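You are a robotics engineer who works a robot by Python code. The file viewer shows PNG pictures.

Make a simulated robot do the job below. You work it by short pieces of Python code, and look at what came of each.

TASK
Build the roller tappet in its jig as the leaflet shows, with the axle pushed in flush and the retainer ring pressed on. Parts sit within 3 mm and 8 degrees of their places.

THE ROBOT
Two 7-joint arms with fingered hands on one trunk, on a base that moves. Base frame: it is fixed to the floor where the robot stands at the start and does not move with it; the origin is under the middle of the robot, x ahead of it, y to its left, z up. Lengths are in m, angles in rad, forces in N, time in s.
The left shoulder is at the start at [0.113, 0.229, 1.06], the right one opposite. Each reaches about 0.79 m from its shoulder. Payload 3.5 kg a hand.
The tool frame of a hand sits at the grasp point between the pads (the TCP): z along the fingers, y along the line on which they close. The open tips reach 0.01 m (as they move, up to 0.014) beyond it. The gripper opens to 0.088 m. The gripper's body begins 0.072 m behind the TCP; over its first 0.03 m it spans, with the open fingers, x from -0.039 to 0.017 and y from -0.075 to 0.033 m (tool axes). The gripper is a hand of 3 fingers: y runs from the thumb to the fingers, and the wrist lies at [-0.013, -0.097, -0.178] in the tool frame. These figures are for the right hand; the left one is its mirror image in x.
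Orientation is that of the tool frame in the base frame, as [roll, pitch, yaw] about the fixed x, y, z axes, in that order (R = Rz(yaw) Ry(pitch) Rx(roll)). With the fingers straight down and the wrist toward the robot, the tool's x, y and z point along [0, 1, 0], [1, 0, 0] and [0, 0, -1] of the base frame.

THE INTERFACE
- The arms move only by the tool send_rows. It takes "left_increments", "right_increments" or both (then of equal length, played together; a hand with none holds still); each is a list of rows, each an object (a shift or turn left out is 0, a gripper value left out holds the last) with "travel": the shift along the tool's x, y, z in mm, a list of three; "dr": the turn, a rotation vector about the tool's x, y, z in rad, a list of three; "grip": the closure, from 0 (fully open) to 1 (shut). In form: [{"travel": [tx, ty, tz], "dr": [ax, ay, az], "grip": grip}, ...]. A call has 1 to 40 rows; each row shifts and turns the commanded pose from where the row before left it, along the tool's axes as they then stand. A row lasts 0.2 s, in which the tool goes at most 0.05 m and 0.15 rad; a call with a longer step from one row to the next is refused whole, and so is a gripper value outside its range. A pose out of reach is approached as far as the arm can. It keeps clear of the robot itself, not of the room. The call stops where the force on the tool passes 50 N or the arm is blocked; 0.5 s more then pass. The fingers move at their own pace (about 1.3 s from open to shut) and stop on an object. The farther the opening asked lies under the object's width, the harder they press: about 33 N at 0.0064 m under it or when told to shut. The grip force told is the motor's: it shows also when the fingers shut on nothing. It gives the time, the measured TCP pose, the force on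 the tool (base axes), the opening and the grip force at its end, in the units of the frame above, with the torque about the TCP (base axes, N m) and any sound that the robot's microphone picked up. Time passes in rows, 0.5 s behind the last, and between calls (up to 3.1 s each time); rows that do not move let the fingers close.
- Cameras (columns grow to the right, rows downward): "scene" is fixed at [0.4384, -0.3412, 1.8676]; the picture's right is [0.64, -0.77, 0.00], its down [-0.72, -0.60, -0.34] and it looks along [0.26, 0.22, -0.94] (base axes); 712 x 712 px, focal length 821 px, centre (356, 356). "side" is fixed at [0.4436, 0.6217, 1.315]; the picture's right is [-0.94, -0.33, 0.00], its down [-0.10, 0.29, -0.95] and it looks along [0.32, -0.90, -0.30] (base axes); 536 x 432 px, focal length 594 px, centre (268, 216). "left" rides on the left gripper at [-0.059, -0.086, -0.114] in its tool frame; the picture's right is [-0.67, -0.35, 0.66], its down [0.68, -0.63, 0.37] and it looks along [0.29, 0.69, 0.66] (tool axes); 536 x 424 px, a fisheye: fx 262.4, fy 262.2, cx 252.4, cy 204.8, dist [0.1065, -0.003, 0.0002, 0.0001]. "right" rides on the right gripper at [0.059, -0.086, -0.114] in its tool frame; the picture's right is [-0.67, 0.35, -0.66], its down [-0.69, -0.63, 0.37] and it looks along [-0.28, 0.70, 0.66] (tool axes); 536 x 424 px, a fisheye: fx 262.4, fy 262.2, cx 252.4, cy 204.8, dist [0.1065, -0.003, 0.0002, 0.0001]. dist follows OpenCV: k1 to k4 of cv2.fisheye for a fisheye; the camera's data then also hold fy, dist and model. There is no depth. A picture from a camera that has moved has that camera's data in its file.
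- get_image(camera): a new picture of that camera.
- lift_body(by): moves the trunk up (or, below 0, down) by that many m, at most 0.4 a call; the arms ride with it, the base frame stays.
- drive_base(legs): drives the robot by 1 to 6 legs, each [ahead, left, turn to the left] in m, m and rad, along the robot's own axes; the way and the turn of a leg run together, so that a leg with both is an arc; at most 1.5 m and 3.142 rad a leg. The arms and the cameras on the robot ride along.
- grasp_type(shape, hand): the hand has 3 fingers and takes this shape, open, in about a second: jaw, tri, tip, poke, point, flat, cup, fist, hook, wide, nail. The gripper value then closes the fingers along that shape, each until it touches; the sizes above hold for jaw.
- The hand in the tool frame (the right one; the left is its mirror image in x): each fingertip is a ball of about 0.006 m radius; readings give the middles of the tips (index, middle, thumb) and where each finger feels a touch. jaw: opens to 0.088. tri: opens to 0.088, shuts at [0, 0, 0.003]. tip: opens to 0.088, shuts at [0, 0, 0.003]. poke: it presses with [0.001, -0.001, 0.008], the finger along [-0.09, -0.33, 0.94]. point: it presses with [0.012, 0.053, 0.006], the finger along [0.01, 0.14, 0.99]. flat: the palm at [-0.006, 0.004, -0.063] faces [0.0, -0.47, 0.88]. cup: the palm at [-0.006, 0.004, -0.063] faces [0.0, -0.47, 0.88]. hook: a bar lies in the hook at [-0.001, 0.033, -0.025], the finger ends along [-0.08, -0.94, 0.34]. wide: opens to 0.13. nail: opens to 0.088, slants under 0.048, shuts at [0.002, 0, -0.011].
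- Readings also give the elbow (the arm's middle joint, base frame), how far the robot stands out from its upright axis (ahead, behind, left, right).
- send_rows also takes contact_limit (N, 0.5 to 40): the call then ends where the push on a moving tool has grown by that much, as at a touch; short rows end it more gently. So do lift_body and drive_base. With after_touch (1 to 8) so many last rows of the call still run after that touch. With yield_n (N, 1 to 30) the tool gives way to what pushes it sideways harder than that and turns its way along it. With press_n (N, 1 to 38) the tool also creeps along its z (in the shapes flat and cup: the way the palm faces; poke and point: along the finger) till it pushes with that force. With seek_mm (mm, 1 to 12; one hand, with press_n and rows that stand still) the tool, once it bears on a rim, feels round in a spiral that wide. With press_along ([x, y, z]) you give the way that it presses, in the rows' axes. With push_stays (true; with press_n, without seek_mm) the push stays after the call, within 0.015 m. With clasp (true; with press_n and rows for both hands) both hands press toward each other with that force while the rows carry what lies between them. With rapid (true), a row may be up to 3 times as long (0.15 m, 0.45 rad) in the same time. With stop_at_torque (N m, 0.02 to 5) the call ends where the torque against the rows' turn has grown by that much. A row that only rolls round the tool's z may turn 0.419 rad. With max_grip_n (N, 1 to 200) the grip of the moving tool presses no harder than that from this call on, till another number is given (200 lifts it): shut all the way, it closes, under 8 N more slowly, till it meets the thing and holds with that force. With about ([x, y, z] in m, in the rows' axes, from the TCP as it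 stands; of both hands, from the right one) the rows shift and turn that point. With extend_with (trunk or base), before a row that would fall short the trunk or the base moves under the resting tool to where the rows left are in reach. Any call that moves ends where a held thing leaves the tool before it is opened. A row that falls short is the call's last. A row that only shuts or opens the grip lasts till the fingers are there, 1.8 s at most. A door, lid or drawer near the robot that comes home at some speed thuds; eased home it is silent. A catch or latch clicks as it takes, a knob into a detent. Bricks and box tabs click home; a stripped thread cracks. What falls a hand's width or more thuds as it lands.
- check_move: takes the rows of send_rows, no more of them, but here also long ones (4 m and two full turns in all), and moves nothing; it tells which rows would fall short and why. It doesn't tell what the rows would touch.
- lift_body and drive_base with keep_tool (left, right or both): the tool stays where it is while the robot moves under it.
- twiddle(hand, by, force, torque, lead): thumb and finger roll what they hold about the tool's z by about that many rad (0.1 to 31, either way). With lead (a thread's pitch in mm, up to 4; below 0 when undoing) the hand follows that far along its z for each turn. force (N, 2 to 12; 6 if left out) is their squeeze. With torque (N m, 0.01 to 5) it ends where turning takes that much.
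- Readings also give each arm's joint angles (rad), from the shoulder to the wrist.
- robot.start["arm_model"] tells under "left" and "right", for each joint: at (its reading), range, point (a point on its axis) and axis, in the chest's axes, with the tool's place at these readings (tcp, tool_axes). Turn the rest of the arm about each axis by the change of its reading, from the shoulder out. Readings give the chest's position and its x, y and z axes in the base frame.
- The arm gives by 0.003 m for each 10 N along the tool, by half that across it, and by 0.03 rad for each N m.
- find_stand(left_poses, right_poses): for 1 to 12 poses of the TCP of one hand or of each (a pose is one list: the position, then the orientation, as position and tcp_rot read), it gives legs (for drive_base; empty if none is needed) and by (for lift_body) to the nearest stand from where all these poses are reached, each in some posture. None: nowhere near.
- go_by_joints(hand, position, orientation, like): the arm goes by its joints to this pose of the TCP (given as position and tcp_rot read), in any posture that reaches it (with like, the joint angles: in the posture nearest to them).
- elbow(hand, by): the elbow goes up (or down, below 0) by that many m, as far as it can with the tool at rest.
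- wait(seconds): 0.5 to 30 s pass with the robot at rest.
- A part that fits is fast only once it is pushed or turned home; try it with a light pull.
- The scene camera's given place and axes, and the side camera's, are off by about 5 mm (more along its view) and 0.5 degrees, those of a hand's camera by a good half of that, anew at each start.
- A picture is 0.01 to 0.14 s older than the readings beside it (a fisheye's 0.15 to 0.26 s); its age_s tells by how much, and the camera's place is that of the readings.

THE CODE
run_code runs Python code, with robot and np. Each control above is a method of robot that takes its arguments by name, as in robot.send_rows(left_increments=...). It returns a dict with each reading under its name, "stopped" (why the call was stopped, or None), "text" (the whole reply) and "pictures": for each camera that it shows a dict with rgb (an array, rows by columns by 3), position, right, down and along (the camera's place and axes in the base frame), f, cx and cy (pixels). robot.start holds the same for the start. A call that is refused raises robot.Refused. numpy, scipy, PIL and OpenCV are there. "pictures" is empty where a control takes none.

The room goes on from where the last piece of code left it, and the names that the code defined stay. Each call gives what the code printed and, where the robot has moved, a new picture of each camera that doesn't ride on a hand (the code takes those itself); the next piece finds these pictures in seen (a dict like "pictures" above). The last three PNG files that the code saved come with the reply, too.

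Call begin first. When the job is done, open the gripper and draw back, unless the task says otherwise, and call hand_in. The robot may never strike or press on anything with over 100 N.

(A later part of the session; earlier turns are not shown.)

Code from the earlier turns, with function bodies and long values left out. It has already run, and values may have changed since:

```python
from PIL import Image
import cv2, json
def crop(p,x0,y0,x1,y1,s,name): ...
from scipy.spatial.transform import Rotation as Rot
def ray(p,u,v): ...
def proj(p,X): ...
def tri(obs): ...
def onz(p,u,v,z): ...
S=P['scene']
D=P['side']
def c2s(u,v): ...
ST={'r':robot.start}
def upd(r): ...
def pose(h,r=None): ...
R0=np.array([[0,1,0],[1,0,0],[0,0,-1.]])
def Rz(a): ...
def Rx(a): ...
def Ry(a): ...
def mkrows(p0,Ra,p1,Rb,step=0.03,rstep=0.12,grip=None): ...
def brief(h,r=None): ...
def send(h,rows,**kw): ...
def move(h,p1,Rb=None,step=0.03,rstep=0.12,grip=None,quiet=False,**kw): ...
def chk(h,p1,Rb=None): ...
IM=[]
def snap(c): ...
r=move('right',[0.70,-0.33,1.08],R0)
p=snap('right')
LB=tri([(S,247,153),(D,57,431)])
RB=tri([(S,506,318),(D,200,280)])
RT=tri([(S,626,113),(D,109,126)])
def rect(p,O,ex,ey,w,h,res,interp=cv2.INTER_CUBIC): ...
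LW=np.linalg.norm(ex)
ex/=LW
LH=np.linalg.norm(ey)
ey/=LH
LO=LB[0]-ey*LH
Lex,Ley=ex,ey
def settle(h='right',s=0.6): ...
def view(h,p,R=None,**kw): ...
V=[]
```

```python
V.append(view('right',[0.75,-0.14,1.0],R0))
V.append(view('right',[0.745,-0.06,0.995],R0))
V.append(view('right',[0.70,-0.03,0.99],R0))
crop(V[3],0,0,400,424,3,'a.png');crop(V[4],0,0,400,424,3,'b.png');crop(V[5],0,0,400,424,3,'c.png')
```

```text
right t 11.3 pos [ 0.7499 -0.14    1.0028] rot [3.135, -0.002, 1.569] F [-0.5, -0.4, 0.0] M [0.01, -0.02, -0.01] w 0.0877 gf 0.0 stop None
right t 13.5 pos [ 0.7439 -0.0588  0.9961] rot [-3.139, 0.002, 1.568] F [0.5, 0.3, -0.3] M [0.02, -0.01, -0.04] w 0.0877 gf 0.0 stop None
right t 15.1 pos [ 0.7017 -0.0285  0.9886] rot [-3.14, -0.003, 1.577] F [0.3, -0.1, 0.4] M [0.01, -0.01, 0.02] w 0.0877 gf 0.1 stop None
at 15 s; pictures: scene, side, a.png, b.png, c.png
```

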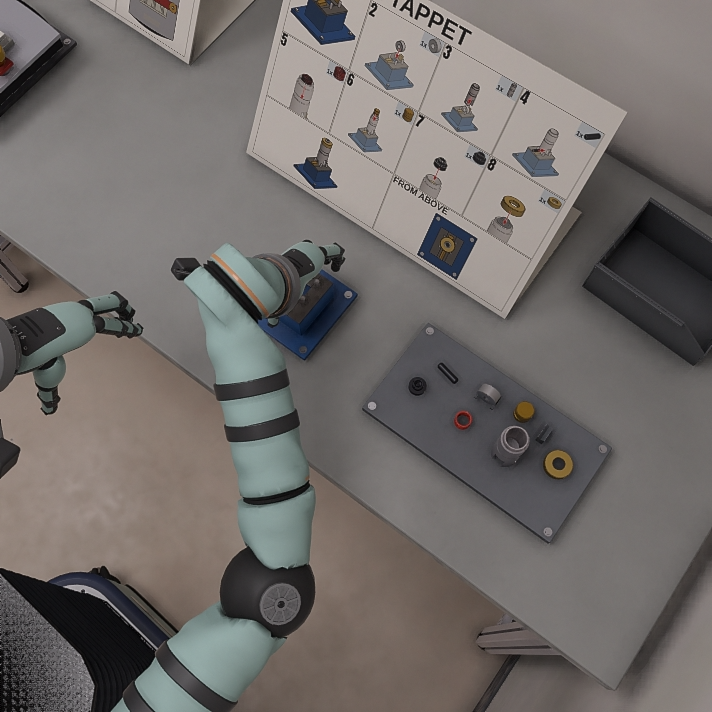

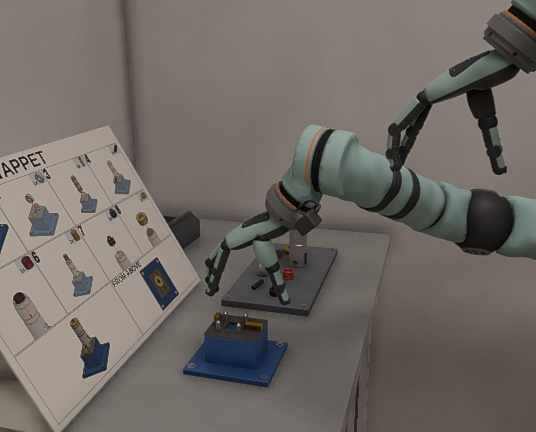

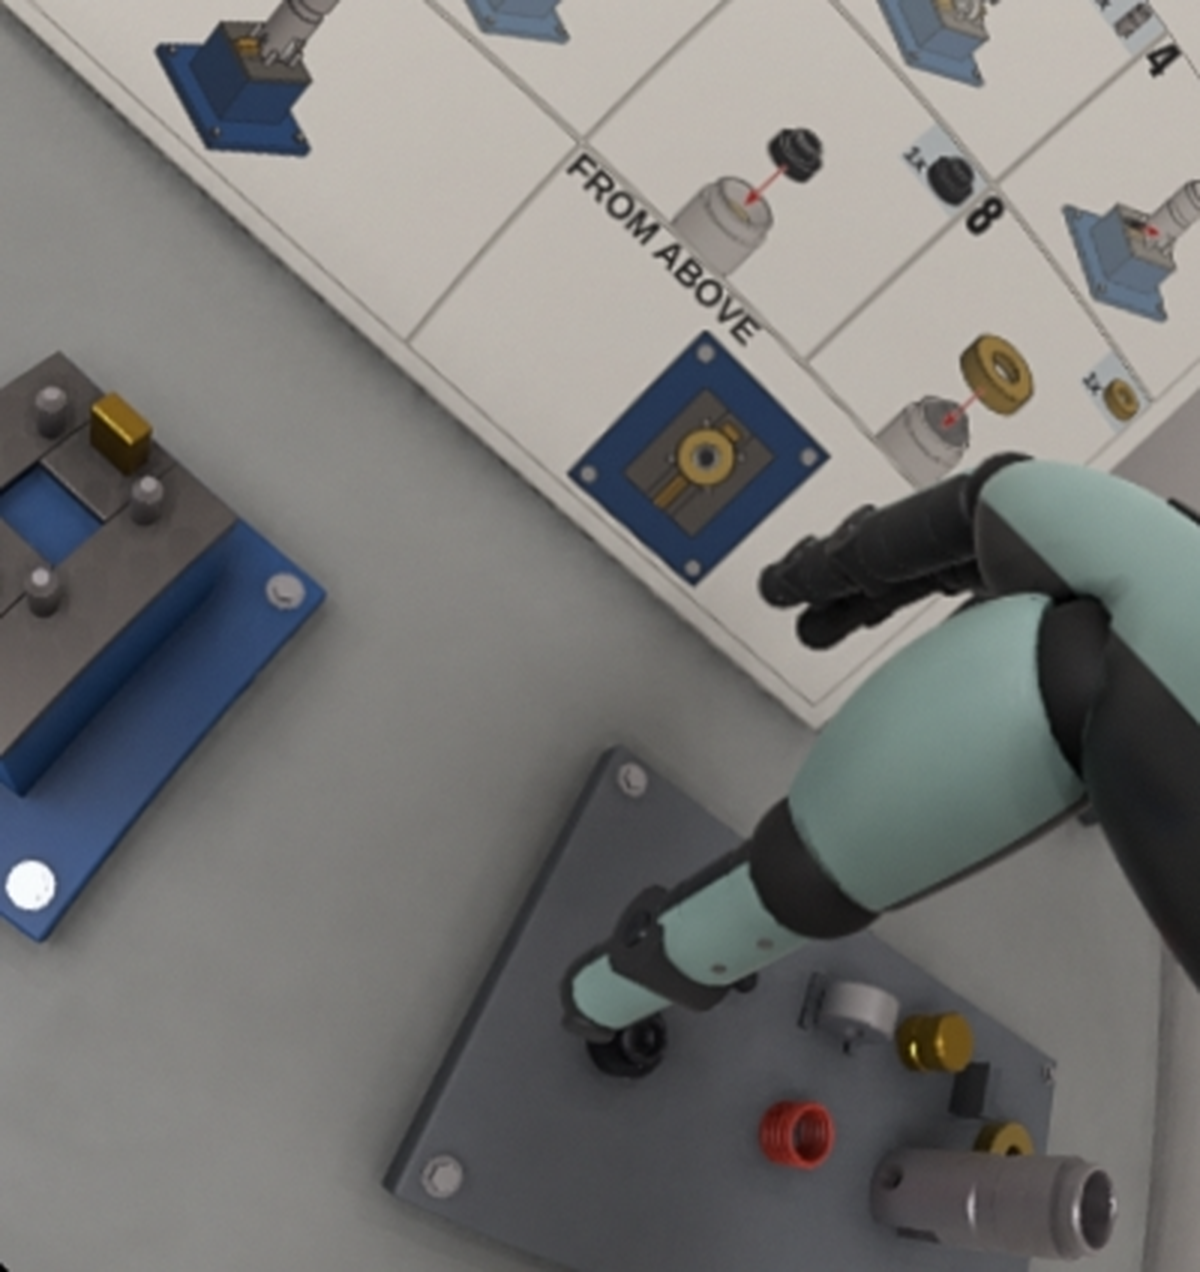

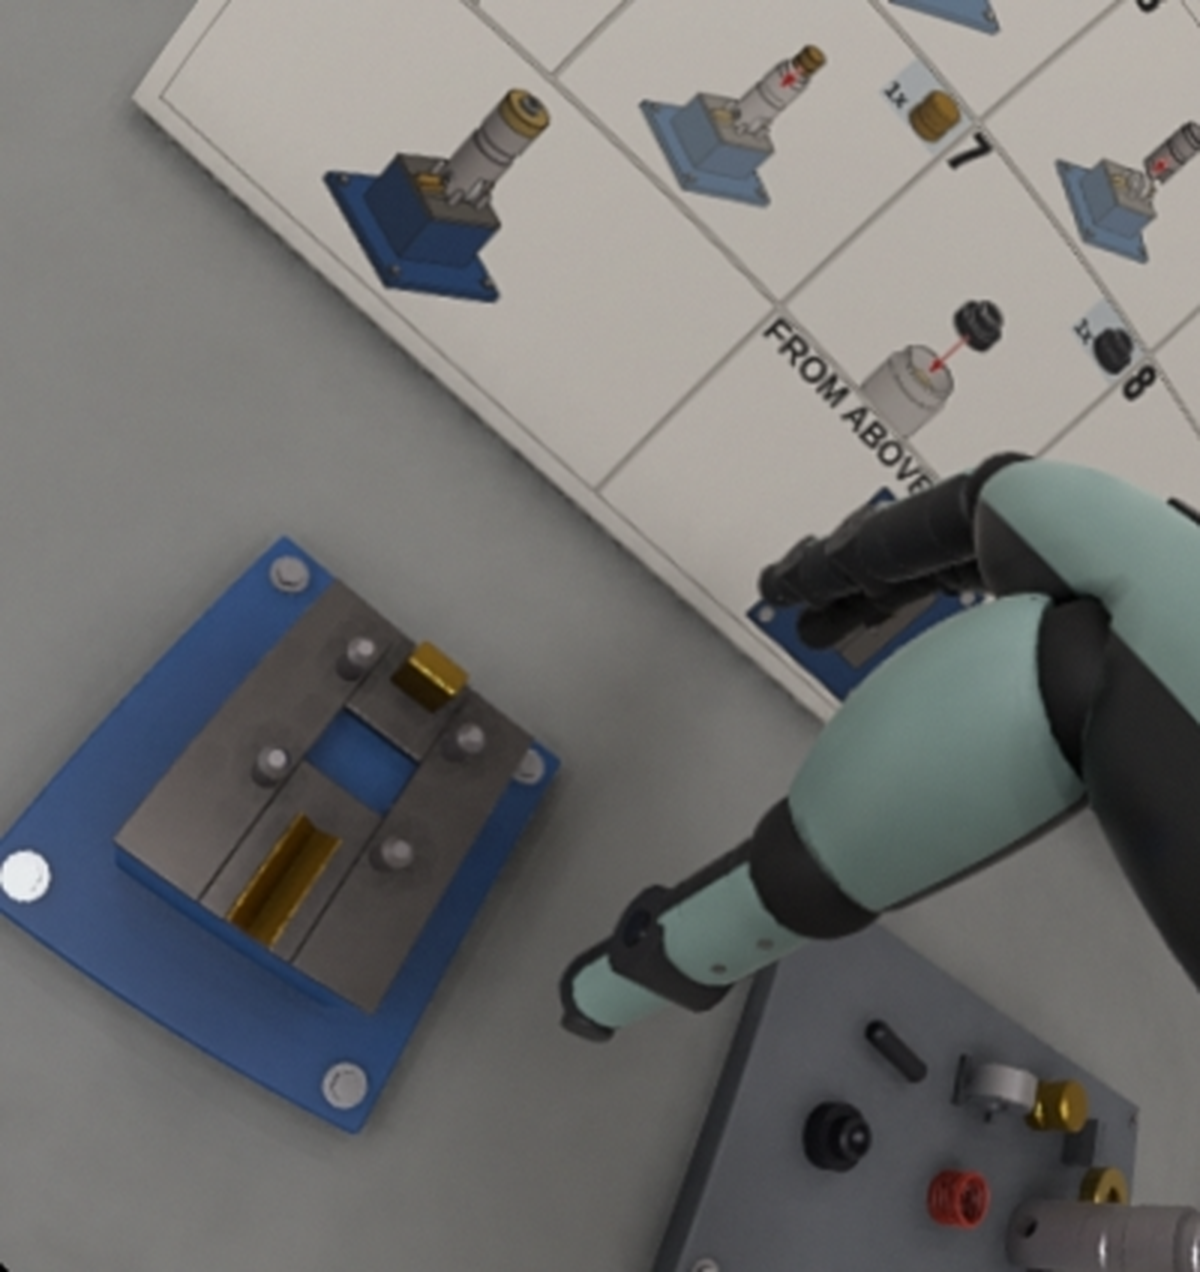

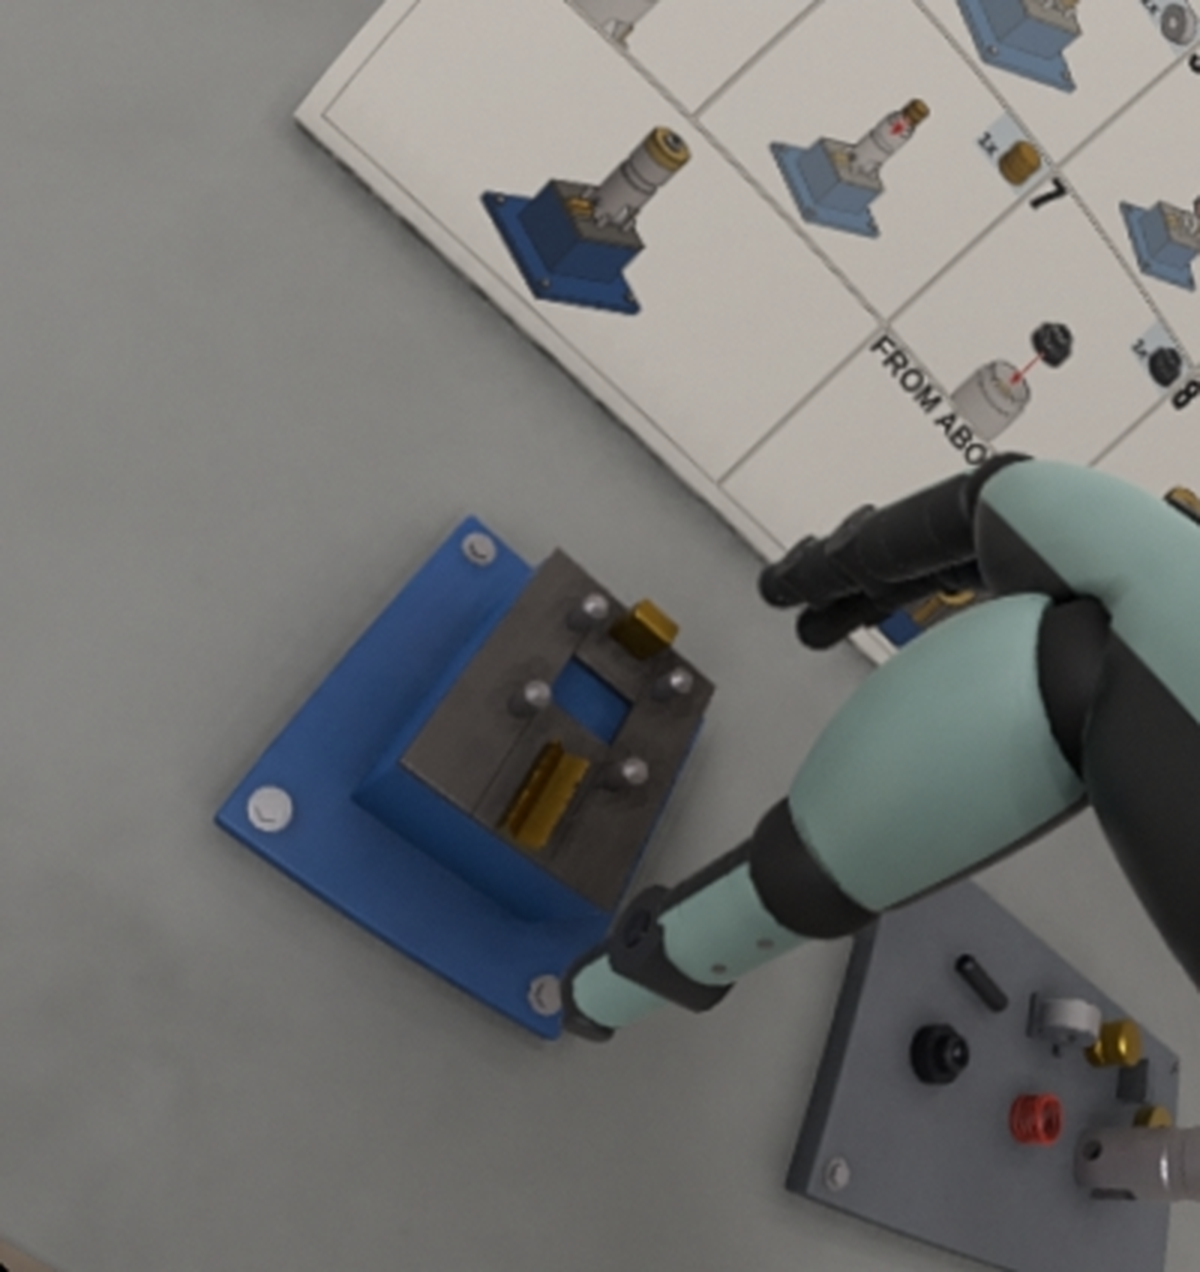

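```python
move('left',[0.50,0.22,1.16],R0)
V.append(view('right',[0.72,-0.05,1.01],Rz(35)@R0))
V.append(view('right',[0.72,-0.08,1.01],Rz(70)@R0))
V.append(view('right',[0.73,-0.08,1.02],Rz(-30)@R0))
V.append(view('right',[0.72,-0.12,1.03],Ry(20)@R0))
V.append(view('right',[0.74,-0.12,1.03],Rx(20)@R0))
V.append(view('right',[0.74,-0.16,1.03],Rz(20)@Ry(-20)@R0))
print(ST['r']['text'])
im=np.vstack([np.hstack([V[i]['rgb'] for i in (6,7,8)]),np.hstack([V[i]['rgb'] for i in (9,10,11)])]);Image.fromarray(im).save('a.png')
```

```text
left t 17.8 pos [0.4997 0.2193 1.1605] rot [-3.139, -0.002, 1.57] F [-1.0, 0.5, -0.4] M [0.05, -0.02, -0.03] w 0.0879 gf 0.1 stop None
right t 20.1 pos [ 0.7196 -0.052   1.0085] rot [-3.142, 0.001, 2.178] F [-0.2, 0.0, -0.4] M [-0.01, 0.0, 0.03] w 0.0877 gf 0.1 stop None
right t 22.5 pos [ 0.7217 -0.0774  1.0105] rot [3.141, -0.002, 2.711] F [-0.4, 0.0, -0.3] M [0.04, 0.0, 0.03] w 0.0877 gf 0.0 stop None
right t 26.9 pos [ 0.7285 -0.0791  1.0195] rot [3.138, 0.002, 1.046] F [-0.3, 0.4, -0.2] M [-0.01, -0.01, -0.01] w 0.0877 gf 0.0 stop None
right t 29.1 pos [ 0.7237 -0.1107  1.0259] rot [-2.881, 0.015, 1.437] F [-0.3, 0.5, -0.4] M [0.03, 0.01, 0.01] w 0.0877 gf 0.1 stop None
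right t 30.9 pos [ 0.7363 -0.1205  1.0302] rot [3.14, -0.346, 1.576] F [0.2, -0.2, 0.1] M [0.0, 0.03, 0.01] w 0.0877 gf 0.0 stop None
right t 33.0 pos [ 0.7394 -0.1594  1.0291] rot [2.789, -0.003, 1.916] F [0.1, 0.1, 0.7] M [0.02, -0.02, -0.01] w 0.0877 gf 0.0 stop None
t: 33.0
left_position: [0.4993, 0.2184, 1.1607]
left_tcp_rot: [3.139, 0.005, 1.57]
left_contact_force: [0.9, 0.3, -0.1]
left_mean force: [0.15, 0.12, 0.05]
left_moment: [-0.04, -0.02, 0.03]
left_grip_width: 0.0879
left_finger_force: 0.1
left_shape: jaw
left_fingertips: [[-0.0047, 0.0486, 0.0024], [0.0086, 0.0502, 0.0028], [-0.0002, -0.0502, 0.0004]]
left_joint angles: [2.37, 1.443, -1.239, 1.847, 2.37, -2.026, 1.634]
left_elbow: [0.2651, 0.4498, 1.2049]
right_position: [0.7394, -0.1594, 1.0291]
right_tcp_rot: [2.789, -0.003, 1.916]
right_contact_force: [0.1, 0.1, 0.7]
right_mean force: [0.41, -0.17, -0.36]
right_moment: [0.02, -0.02, -0.01]
right_grip_width: 0.0877
right_finger_force: 0.0
right_shape: jaw
right_fingertips: [[0.0046, 0.0487, 0.0028], [-0.0092, 0.0498, 0.0027], [-0.0002, -0.0499, 0.0015]]
right_joint angles: [1.496, 0.737, -0.374, 1.351, 1.283, -1.517, 0.702]
right_elbow: [0.3964, -0.347, 0.9971]
trunk travel left (down, up): [-0.125, 0.33]
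robot x, y, heading: [0.0014, -0.0019, -0.001]
stands out: [0.799, 0.237, 0.513, 0.423]
chest position: [0.0601, 0.0013, 1.0375]
chest axes: [[0.9577, -0.0001, -0.2876], [0.0, 1.0, -0.0003], [0.2876, 0.0003, 0.9577]]
at 33 s; pictures: scene, side, a.png
```

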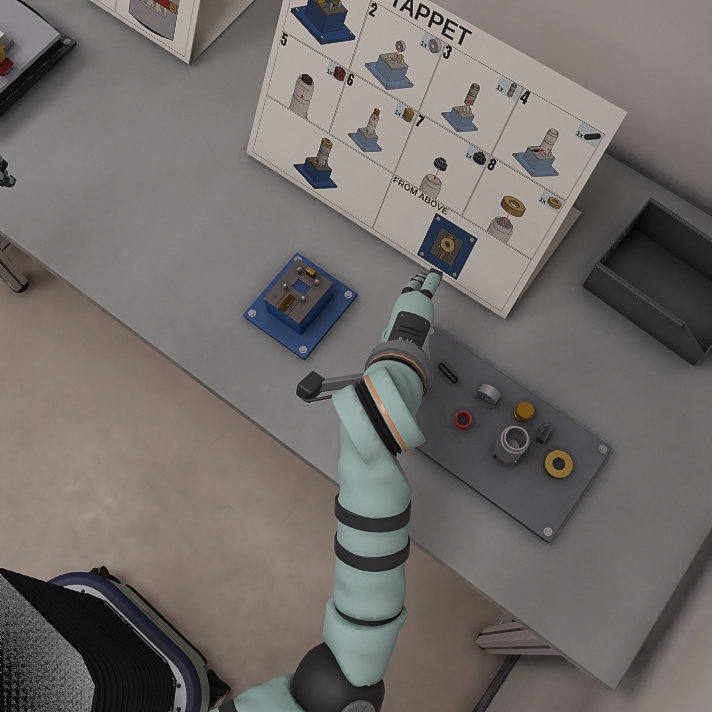

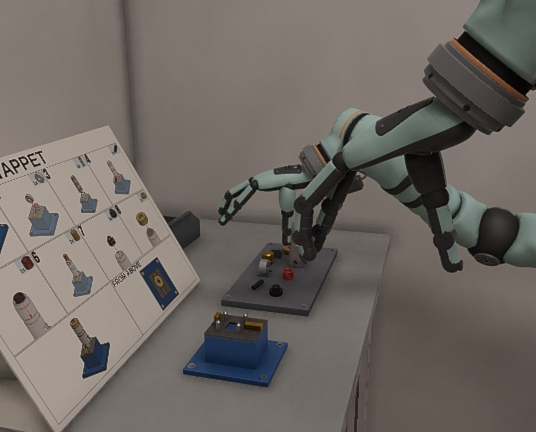

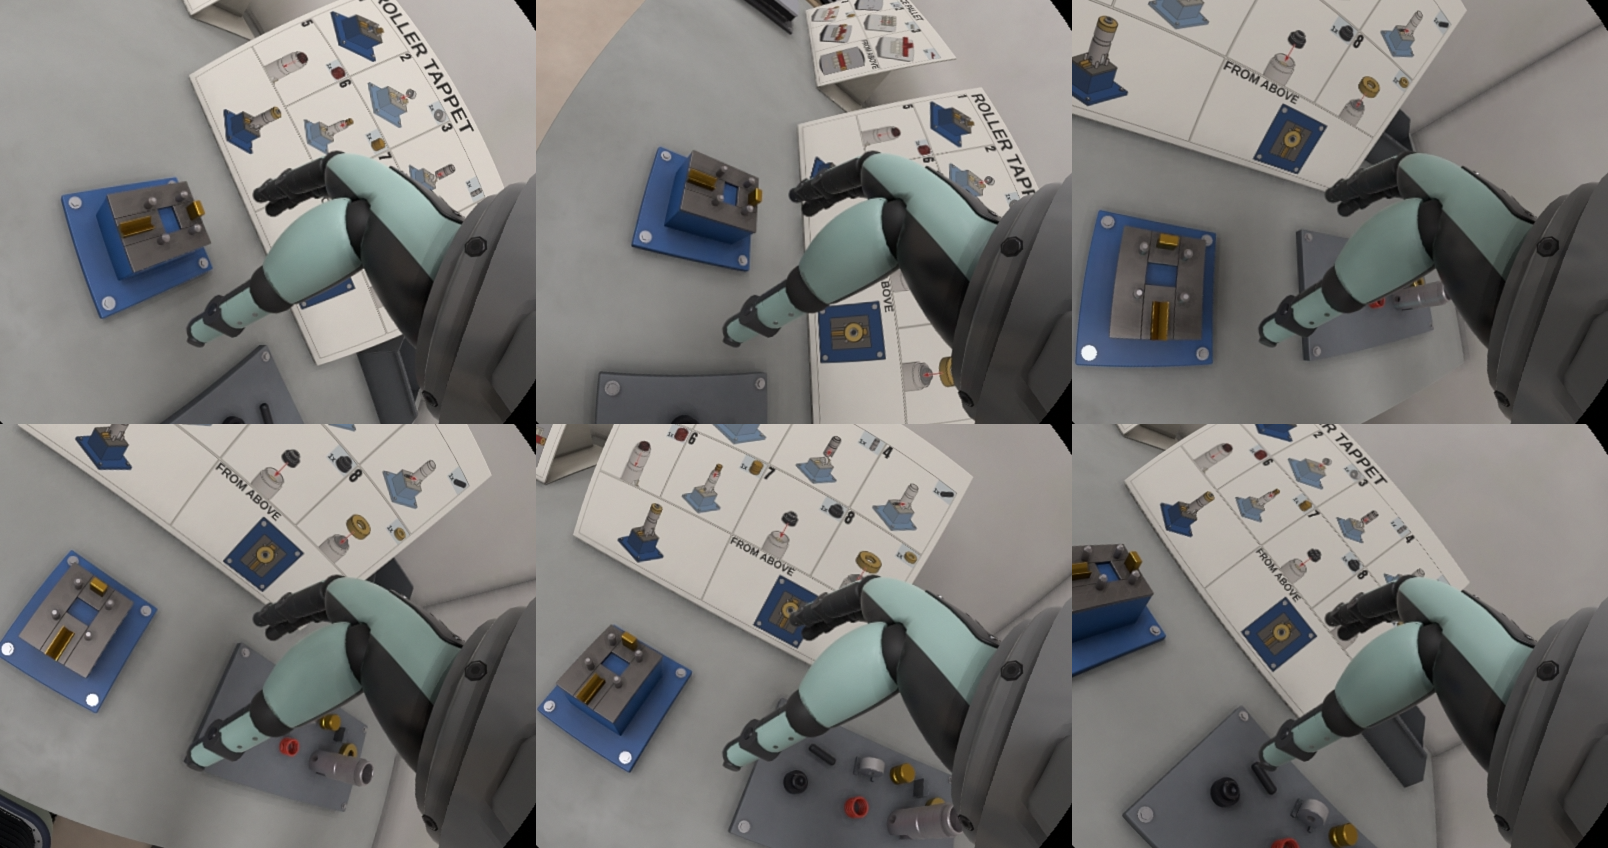

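```python
from scipy.optimize import least_squares
def camtool(p): 
    Rc=np.stack([p['right'],p['down'],p['along']],1)
    return p['tR'].T@(p['position']-p['tp']),p['tR'].T@Rc
for v in V[:3]+V[-2:]: print(camtool(v)[0],camtool(v)[1].ravel())
hm=np.zeros((424,536),np.uint8)
cv2.fillPoly(hm,[np.array([[248,192],[285,163],[335,146],[400,165],[460,208],[536,175],[536,424],[420,424],[418,375],[358,272],[295,310],[240,340],[198,352],[182,332],[250,268],[268,228],[258,212]])],1)
hm=cv2.dilate(hm,np.ones((7,7),np.uint8))
def b3(i,u,v): return (V[i],u/3-1/3,v/3-1/3)
F={}
F['j1']=tri([b3(4,24,877),b3(5,269,808),(V[6],75,202)])
F['j2']=tri([b3(4,345,1086),b3(3,30,884),(V[6],108,303)])
F['j3']=tri([b3(4,289,574),b3(5,478,549)])
F['j4']=tri([b3(3,285,591),b3(2,86,346),(V[7],743-536,261)])
F['t1']=tri([b3(2,149,979),b3(3,442,1176),b3(5,837,1173)])
F['t2']=tri([b3(2,454,576),b3(3,632,779),b3(1,243,517),b3(0,25,299)])
F['t3']=tri([b3(0,611,805),b3(1,805,952),b3(2,986,993)])
F['t4']=tri([b3(0,441,1154),(S,547.5,531)])
for k in F: print(k,F[k])
```

```text
[ 0.0605 -0.0872 -0.1145] [-0.6704 -0.6853 -0.2845  0.347  -0.6285  0.6962 -0.6559  0.368   0.6592]
[ 0.0589 -0.0848 -0.1128] [-0.6692 -0.6857 -0.2865  0.3474 -0.6294  0.695  -0.6568  0.3657  0.6595]
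[ 0.0587 -0.0863 -0.1143] [-0.671  -0.6846 -0.285   0.3488 -0.6305  0.6933 -0.6542  0.3658  0.6618]
[ 0.0587 -0.0859 -0.1127] [-0.6708 -0.6837 -0.2872  0.3469 -0.6317  0.6933 -0.6554  0.3656  0.6609]
[ 0.058  -0.0856 -0.1142] [-0.6697 -0.6856 -0.2854  0.3488 -0.6296  0.6942 -0.6557  0.3654  0.6607]
j1 (array([0.6581, 0.0282, 0.9111]), [1.3, 1.5, 0.5])
j2 (array([ 0.6636, -0.0538,  0.9104]), [0.7, 1.2, 1.0])
j3 (array([0.7537, 0.0352, 0.907 ]), [0.8, 0.8])
j4 (array([ 0.7571, -0.0482,  0.9107]), [0.9, 0.8, 1.4])
t1 (array([ 0.6642, -0.1667,  0.9122]), [1.5, 0.6, 1.3])
t2 (array([ 0.7841, -0.1578,  0.916 ]), [1.1, 0.7, 1.1, 0.9])
t3 (array([ 0.8011, -0.4071,  0.9145]), [0.1, 1.0, 1.0])
t4 (array([ 0.6827, -0.4235,  0.9011]), [3.1, 3.1])
at 33 s; pictures: none, as the robot has not moved
```

```python
def corr(p,x):
    q=dict(p);Rc=np.stack([p['right'],p['down'],p['along']],1)
    q['position']=p['position']+Rc@x[:3]
    R2=Rc@Rot.from_rotvec(x[3:6]).as_matrix()
    q['right'],q['down'],q['along']=R2.T
    return q
def gray(a): return cv2.cvtColor(a,cv2.COLOR_RGB2GRAY).astype(np.float32)
def patch(p,X,ex,ey,half,res):
    n=int(round(half/res));g=np.arange(-n,n+1)*res
    us,vs=np.meshgrid(g,g)
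    W=np.array(X)+us[...,None]*np.array(ex)+vs[...,None]*np.array(ey)
    uv=proj(p,W).astype(np.float32)
    return cv2.remap(p['rgb'],uv[...,0],uv[...,1],cv2.INTER_CUBIC),uv
def subpk(m):
    j,i=np.unravel_index(np.argmax(m),m.shape)
    if i in(0,m.shape[1]-1) or j in(0,m.shape[0]-1): return None
    dx=(m[j,i-1]-m[j,i+1])/(2*(m[j,i-1]-2*m[j,i]+m[j,i+1]));dy=(m[j-1,i]-m[j+1,i])/(2*(m[j-1,i]-2*m[j,i]+m[j+1,i]))
    return i+dx-(m.shape[1]-1)/2,j+dy-(m.shape[0]-1)/2,m[j,i]
res=0.0002
g=np.arange(-30,31)*res;disc=cv2.GaussianBlur((np.hypot(*np.meshgrid(g,g))<0.0045).astype(np.float32),(0,0),2)
EX,EY=np.array([0,-1.,0]),np.array([-1.,0,0])
def visible(p,uv):
    H,W=p['rgb'].shape[:2]
    if uv[...,0].min()<1 or uv[...,1].min()<1 or uv[...,0].max()>W-2 or uv[...,1].max()>H-2: return False
    if p.get('cam')=='right' and hm[uv[...,1].astype(int),uv[...,0].astype(int)].any(): return False
    return True
def match(p,X,ex,ey,T,search,thr=0.7):
    n=(T.shape[0]-1)//2
    if (X-p['position'])@p['along']<0.03: return None
    im,uv=patch(p,X,ex,ey,n*res+search,res)
    m=cv2.matchTemplate(gray(im),T,cv2.TM_CCOEFF_NORMED);k=subpk(m)
    if k is None or k[2]<thr: return None
    X2=X+ex*k[0]*res+ey*k[1]*res
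    if not visible(p,patch(p,X2,ex,ey,n*res*0.8,res*4)[1]): return None
    return proj(p,X2),k[2]
XF={k:F[k][0] for k in F}; XF['t4'][:]=[0.680,-0.417,0.912]
# leaflet points
LP={'L%d'%i:LO+Lex*u*0.00025+Ley*v*0.00025 for i,(u,v) in enumerate([(432,468),(835,470),(1240,472),(835,825),(1237,1008),(1040,640),(1440,635),(228,620),(635,720),(435,1000),(1000,848),(1110,848),(640,240),(1445,340)])}
xc=np.zeros(6)
def gather(search):
    obs=[]
    for k,X in XF.items():
        for i,v in enumerate(V):
            q=corr(v,xc)
            if k[0]=='L':
                m=match(q,X,Lex,Ley,TL[k],search,0.75)
            else:
                m=match(q,X,EX,EY,disc,search,0.7)
            if m: obs.append((k,i,m[0]))
    return obs
TL={}
for k,X in LP.items():
    X=X+np.array([-0.008,0.005,0.006]);best=None
    for v in V:
        im,uv=patch(v,X,Lex,Ley,0.012,res)
        if visible(v,uv):
            a=cv2.contourArea(np.array([uv[0,0],uv[0,-1],uv[-1,-1],uv[-1,0]]))
            if best is None or a>best[0]: best=(a,gray(im))
    if best: TL[k]=best[1];XF[k]=X
def BA(obs,perview=False):
    global xc
    keys=[k for k in XF if sum(o[0]==k for o in obs)>=2];obs=[o for o in obs if o[0] in keys]
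    def f(x):
        Q=[corr(v,x[:6]) for v in V];X=x[6:].reshape(-1,3)
        return np.concatenate([proj(Q[i],X[keys.index(k)])-uv for k,i,uv in obs]+[x[:3]/0.003*0.5,x[3:6]/0.005*0.5])
    s=least_squares(f,np.concatenate([xc]+[XF[k] for k in keys]),loss='soft_l1',f_scale=0.5,x_scale=0.001)
    xc=s.x[:6]
    for j,k in enumerate(keys): XF[k]=s.x[6+3*j:9+3*j]
    e=s.fun[:-6].reshape(-1,2);print(len(obs),'rms',np.sqrt((e**2).mean()),'med',np.median(abs(e)),xc)
    return obs,e
for s_ in (0.007,0.004,0.003):
    obs,e=BA(gather(s_))
for i in range(len(V)): 
    ee=e[[o[1]==i for o in obs]];print(i,len(ee),ee.mean(0),ee.std(0))
for k in XF: print(k,XF[k],sum(o[0]==k for o in obs))
```

```text
118 rms 0.6273109220659772 med 0.2721184596879951 [ 0.0012 -0.0014 -0.     -0.0087  0.0065  0.0005]
116 rms 0.5623703109505349 med 0.26718100509232556 [ 0.0012 -0.0016  0.     -0.0094  0.0062  0.0004]
115 rms 0.4967738313729845 med 0.2635395622642278 [ 0.0012 -0.0016 -0.     -0.0091  0.0061  0.0002]
0 1 [0.379  0.6606] [0. 0.]
1 4 [-0.3233  0.5287] [0.219  0.4125]
2 6 [ 0.2563 -0.2801] [0.2185 0.1277]
3 12 [-0.4438 -0.1138] [0.2539 0.2712]
4 11 [-0.9702 -0.9168] [0.4177 0.7584]
5 9 [0.429  0.2811] [0.3431 0.1335]
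6 8 [0.3774 0.2123] [0.224  0.2648]
7 9 [-0.118  -0.0255] [0.2099 0.1771]
8 15 [ 0.2983 -0.1673] [0.3672 0.2363]
9 12 [-0.1232  0.5335] [0.2632 0.3491]
10 14 [ 0.2588 -0.0057] [0.1722 0.2219]
11 14 [-0.0662  0.0596] [0.1806 0.1938]
j1 [0.6601 0.0278 0.9109] 5
j2 [ 0.665  -0.0543  0.9107] 6
j3 [0.755  0.0336 0.9094] 4
j4 [ 0.7593 -0.0489  0.9112] 9
t1 [ 0.6638 -0.1678  0.9151] 6
t2 [ 0.7865 -0.1605  0.915 ] 7
t3 [ 0.8011 -0.4071  0.9145] 0
t4 [ 0.68  -0.417  0.912] 0
L0 [0.9356 0.0918 1.0658] 2
L1 [ 0.9373 -0.009   1.0646] 4
L2 [ 0.9459 -0.1111  1.0637] 6
L3 [ 0.8946 -0.0136  0.988 ] 7
L4 [ 0.8791 -0.1149  0.949 ] 8
L5 [ 0.9211 -0.0627  1.0276] 7
L6 [ 0.93   -0.162   1.0284] 5
L7 [0.9095 0.1385 1.0321] 4
L8 [0.903  0.0384 1.011 ] 5
L9 [0.8653 0.0848 0.9504] 7
L10 [ 0.8937 -0.0542  0.9837] 6
L11 [ 0.8974 -0.0821  0.9828] 8
L12 [0.968  0.0418 1.1156] 3
L13 [ 0.9662 -0.161   1.0922] 6
at 33 s; pictures: none, as the robot has not moved
```

```python
def BA2(obs,VV,sp=0.0004,sr=0.0012):
    global xc
    keys=[k for k in XF if sum(o[0]==k for o in obs)>=2];obs=[o for o in obs if o[0] in keys];nv=len(VV)
    sg=np.array([sp]*3+[sr]*3)
    def f(x):
        d=x[6:6+6*nv].reshape(-1,6)
        Q=[corr(v,x[:6]+d[i]) for i,v in enumerate(VV)];X=x[6+6*nv:].reshape(-1,3)
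        return np.concatenate([(proj(Q[i],X[keys.index(k)])-uv)/0.25 for k,i,uv in obs]+[x[:3]/0.003,x[3:6]/0.005,(d/sg).ravel()])
    s=least_squares(f,np.concatenate([xc,np.zeros(6*nv)]+[XF[k] for k in keys]),loss='soft_l1',f_scale=2,x_scale=0.001)
    xc=s.x[:6];d=s.x[6:6+6*nv].reshape(-1,6)
    for j,k in enumerate(keys): XF[k]=s.x[6+6*nv+3*j:9+6*nv+3*j]
    e=s.fun[:2*len(obs)]*0.25;print('rms',np.sqrt((e**2).mean()),xc*1000)
    print('sd',np.sqrt(np.diag(np.linalg.inv(s.jac.T@s.jac))[:6])*1000)
    return d
dV=BA2(gather(0.003),V);print(dV*1000)
Q=[corr(v,xc+dV[i]) for i,v in enumerate(V)]
for k in XF:
    if k[0]!='L':print(k,XF[k])
JC=np.mean([XF['j%d'%i] for i in(1,2,3,4)],0);d=XF['j3']-XF['j1']+XF['j4']-XF['j2'];d2=XF['j1']-XF['j2']+XF['j3']-XF['j4']
JY=np.degrees((np.arctan2(d[1],d[0])+np.arctan2(-d2[0],d2[1]))/2);print(JC,JY)
def q3(i,u,v): return (Q[i],u/3-1/3,v/3-1/3)
print(tri([q3(4,115,843),q3(5,400,764)]),tri([q3(4,338,578),q3(5,559,547),q3(3,59,351)]))
def top(p,C,z,yaw=0,half=0.04,res=0.00015,grid=0.005):
    ex=Rz(yaw)@EX;ey=Rz(yaw)@EY
    im,_=patch(p,[C[0],C[1],z],ex,ey,half,res);im=im.copy();n=(im.shape[0]-1)//2
    if grid:
        for a in np.arange(-int(half/grid),int(half/grid)+1):
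            for b in np.arange(-int(half/grid),int(half/grid)+1):
                cv2.circle(im,(int(round(n+a*grid/res)),int(round(n+b*grid/res))),2 if (a or b) else 3,(0,255,0) if (a and b) else (255,0,0),-1)
    return im
def save(ims,name,cols=3):
    ims=list(ims)
    while len(ims)%cols and len(ims)>cols: ims.append(np.zeros_like(ims[0]))
    Image.fromarray(np.vstack([np.hstack(ims[i:i+cols]) for i in range(0,len(ims),cols)])).save(name)
```

```text
rms 0.10596523828734454 [ 0.6494  0.3179  1.1585 -5.604   4.5413 -0.2353]
sd [0.714  0.5607 0.7254 1.7533 1.3669 1.378 ]
[[ 0.1019  0.1833  0.2741 -0.8484  0.6821 -0.1399]
 [-0.2427  0.2451 -0.3724 -0.1138 -0.9399 -0.3522]
 [-0.1516 -0.7048  0.4481  0.7141  0.0772 -0.1365]
 [-0.2098 -0.1257 -0.5283  0.3751 -0.476  -0.8649]
 [-0.7945 -1.0786  0.9693  0.5497 -0.5338  1.0511]
 [ 0.418   0.2798 -0.3898 -0.2383  1.0982  0.5841]
 [ 0.2255  0.1282  0.0905 -1.0439  0.3898  0.5105]
 [-0.1841  0.0217  0.0795  0.4882 -1.0163 -0.1549]
 [ 0.4805  0.0222 -0.0233  0.7017  0.5551  0.5666]
 [ 0.0568  0.3703 -0.3881 -0.3771  0.0312 -0.99  ]
 [ 0.6576  0.2217 -0.2048 -0.1772  0.5846 -0.3189]
 [-0.3575 -0.0966  0.3034 -0.3714 -0.2205  0.2303]]
j1 [0.6597 0.0266 0.9099]
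j2 [ 0.6649 -0.055   0.9092]
j3 [0.7534 0.0328 0.9103]
j4 [ 0.7586 -0.0494  0.9103]
t1 [ 0.6641 -0.1681  0.9145]
t2 [ 0.7856 -0.1604  0.9145]
t3 [ 0.8011 -0.4071  0.9145]
t4 [ 0.68  -0.417  0.912]
[ 0.7092 -0.0113  0.9099] 3.608666745792544
(array([0.6737, 0.0134, 0.9495]), [0.1, 0.1]) (array([0.7414, 0.0182, 0.9502]), [0.1, 0.1, 0.1])
at 33 s; pictures: none, as the robot has not moved
```

```python
save([top(Q[i],JC,0.950,JY,0.04,0.0001) for i in (4,6)],'a.png',2)
save([top(Q[i],JC,0.950,JY,0.04,0.0001) for i in (8,7)],'b.png',2)
save([top(Q[i],JC,0.950,JY,0.04,0.0001) for i in (5,10)],'c.png',2)
```

```text
at 33 s; pictures: a.png, b.png, c.png
```

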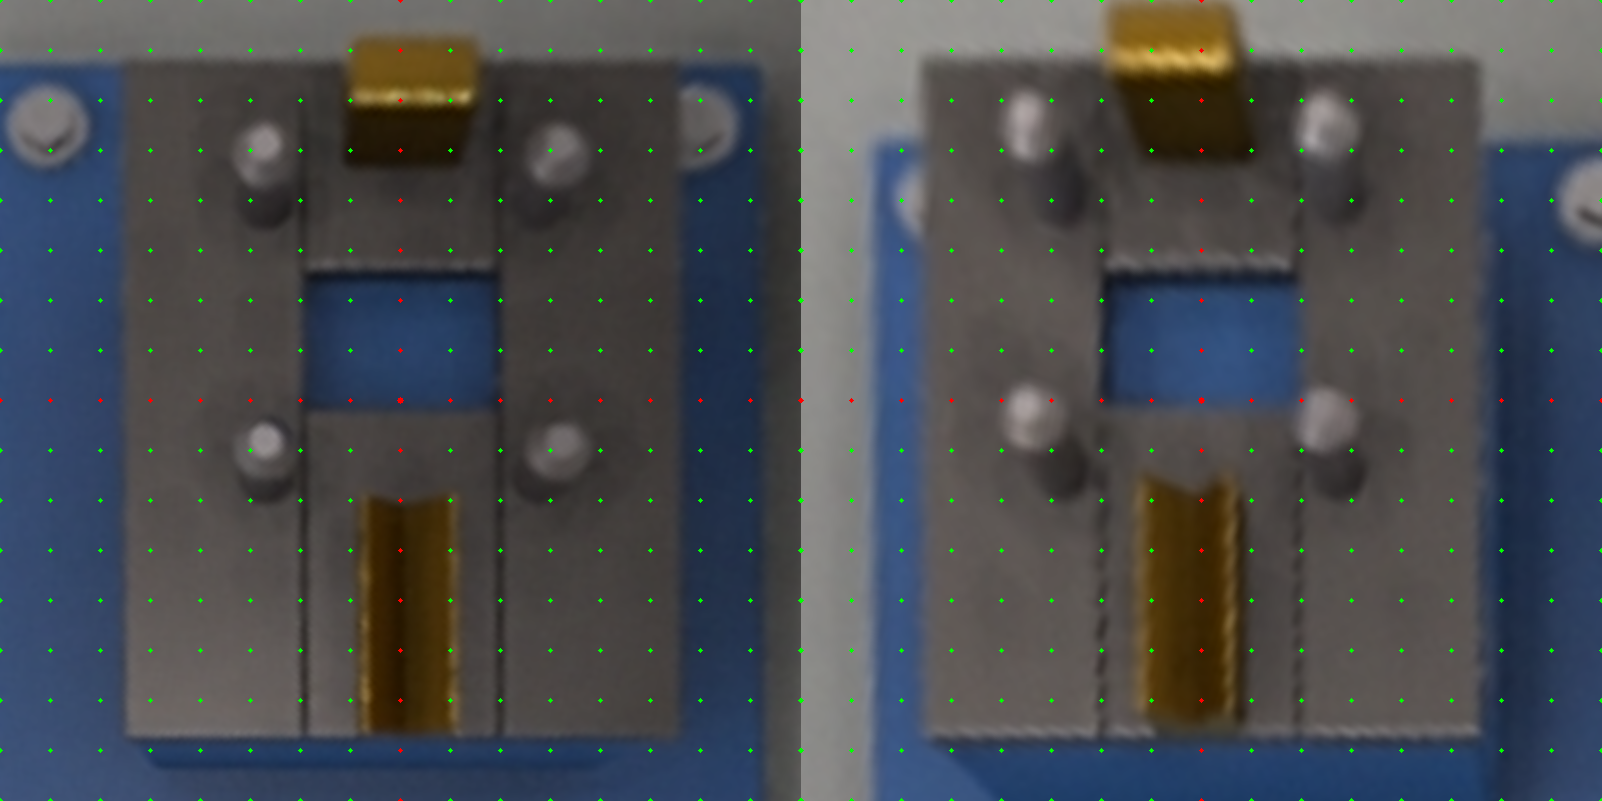

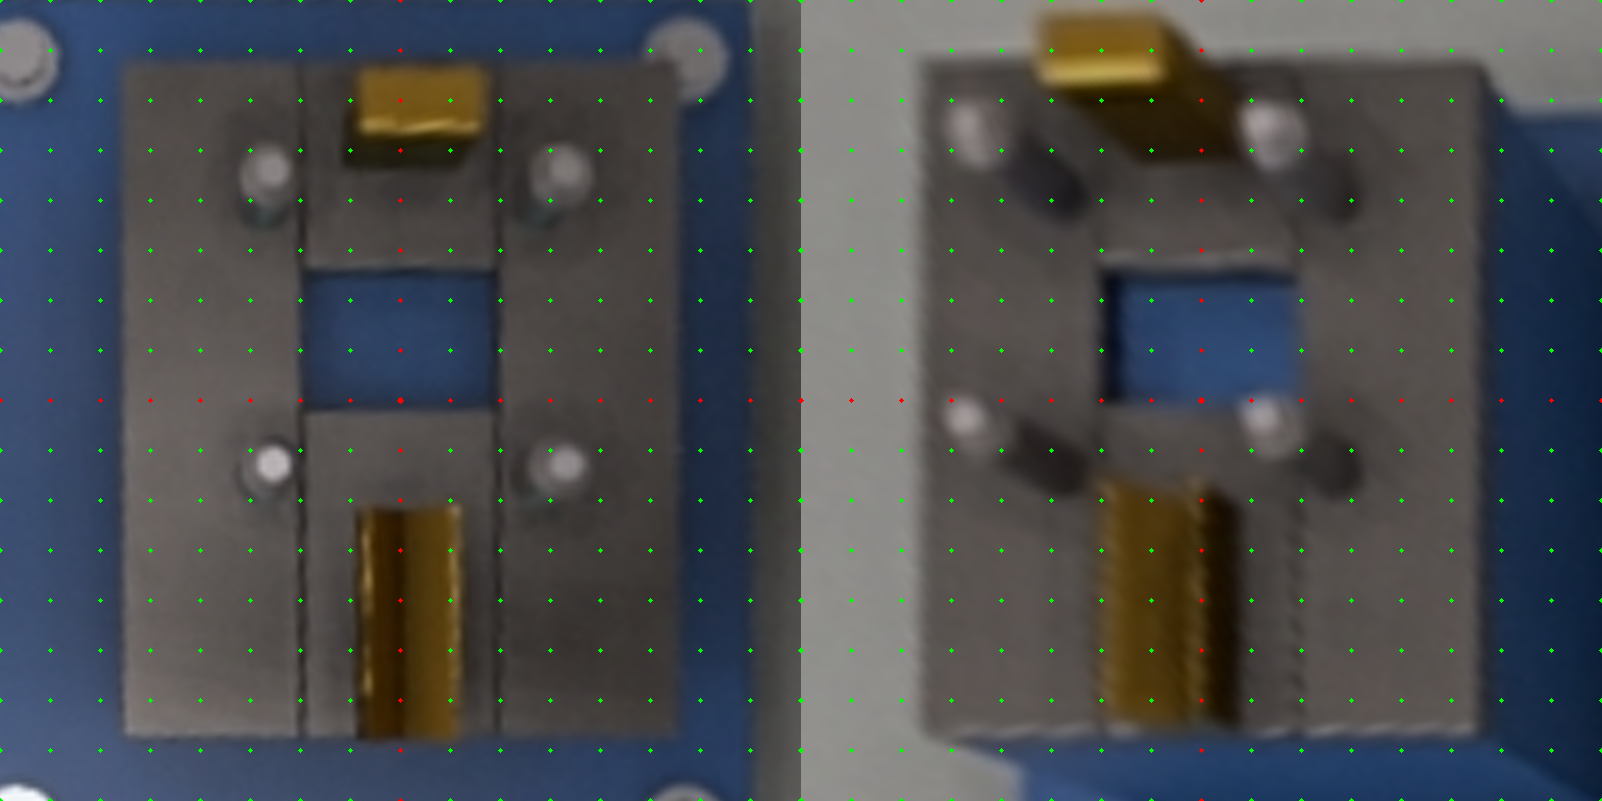

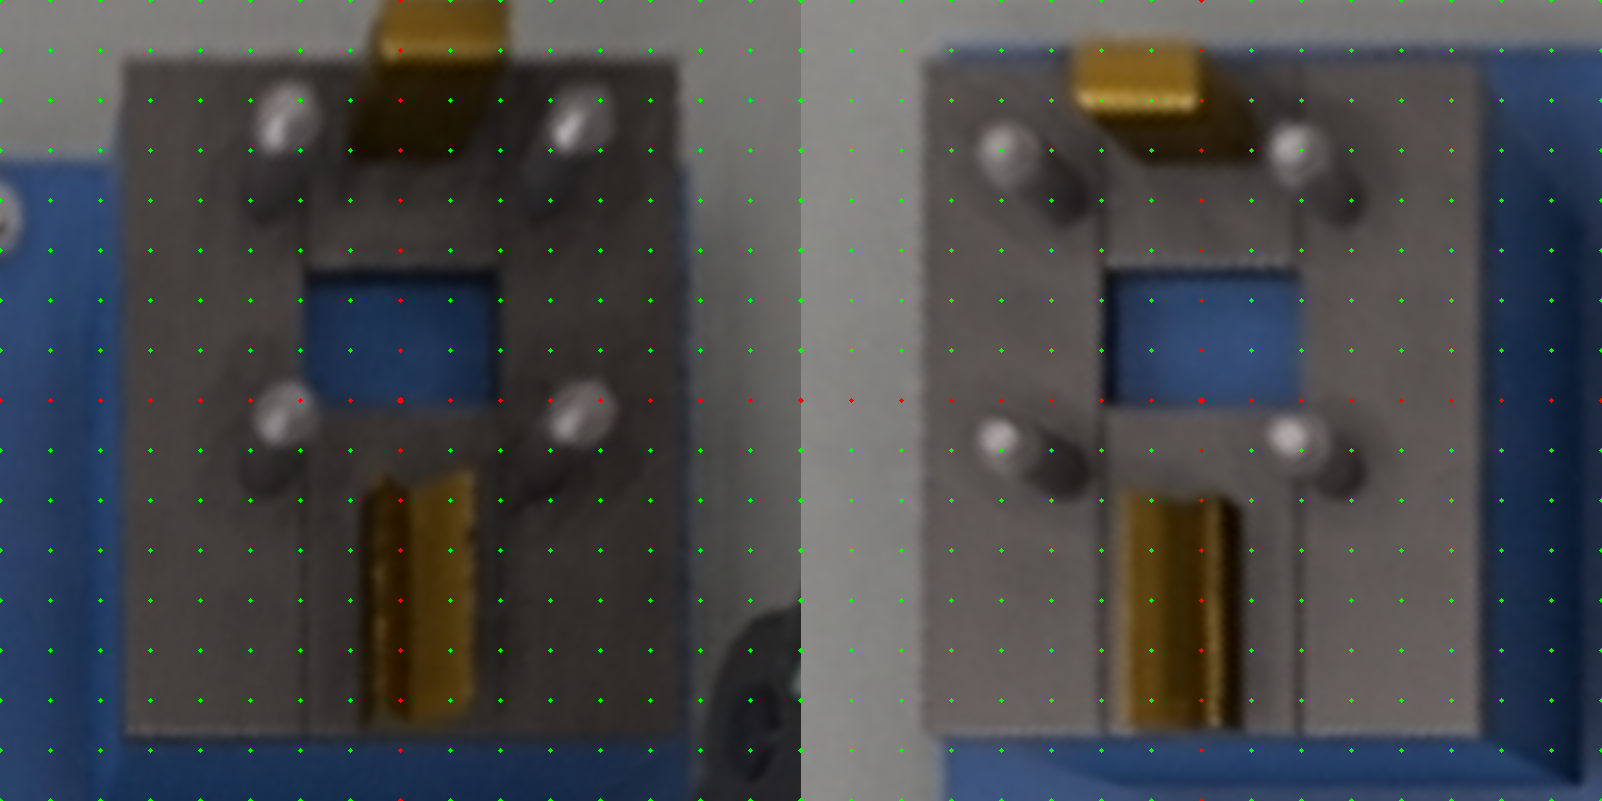

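```python
PC=JC+Rz(JY)@np.array([0.0062,-0.0001,0]);PC[2]=0.950;print(PC)
XF['t3']=tri([q3(0,611,805),q3(1,805,952),q3(2,986,993)])[0];XF['t4']=onz(Q[0],441/3-1/3,1154/3-1/3,0.9145)
print(XF['t3'],XF['t4'])
print('tray corner',tri([q3(2,447,540),q3(3,616,747),q3(1,241,487),q3(0,32,277)]))
print('body top',tri([q3(0,307,779),q3(2,1000,1117),q3(3,1092,1210)]))
print('axle ends',tri([q3(2,507,741),q3(1,272,664),q3(0,21,425),q3(4,874,1027)]),tri([q3(2,577,819),q3(1,338,740),q3(0,74,502),q3(4,919,1075)]))
print('socket',tri([q3(2,420,848),q3(1,166,747),q3(4,857,1137)]))
print('spring',tri([q3(0,70,666),q3(1,377,916),q3(3,812,1133)]))
print('plunger',tri([q3(0,354,650),q3(1,617,861),q3(3,954,1042)]))
print('ring',tri([q3(0,475,874),q3(4,1108,1188)]))
save([top(Q[i],[0.755,-0.255],0.914,0,0.08,0.0002,0.01) for i in (0,1)],'a.png',2)
save([top(Q[i],[0.755,-0.255],0.914,0,0.08,0.0002,0.01) for i in (2,11)],'b.png',2)
```

```text
[ 0.7153 -0.011   0.95  ]
[ 0.8015 -0.4105  0.914 ] [ 0.6802 -0.4185  0.9145]
tray corner (array([ 0.7938, -0.1517,  0.9109]), [0.7, 1.2, 0.3, 0.4])
body top (array([ 0.721 , -0.3256,  0.9895]), [0.1, 0.6, 0.7])
axle ends (array([ 0.7578, -0.1986,  0.9166]), [0.6, 0.2, 0.5, 0.6]) (array([ 0.7534, -0.2268,  0.9171]), [0.4, 0.5, 0.1, 0.6])
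socket (array([ 0.7188, -0.1954,  0.9261]), [0.2, 0.3, 0.2])
spring (array([ 0.7201, -0.2638,  0.926 ]), [0.4, 0.2, 0.3])
plunger (array([ 0.7744, -0.3134,  0.9318]), [0.1, 0.5, 0.4])
ring (array([ 0.7549, -0.383 ,  0.9167]), [2.8, 2.8])
at 33 s; pictures: a.png, b.png
```

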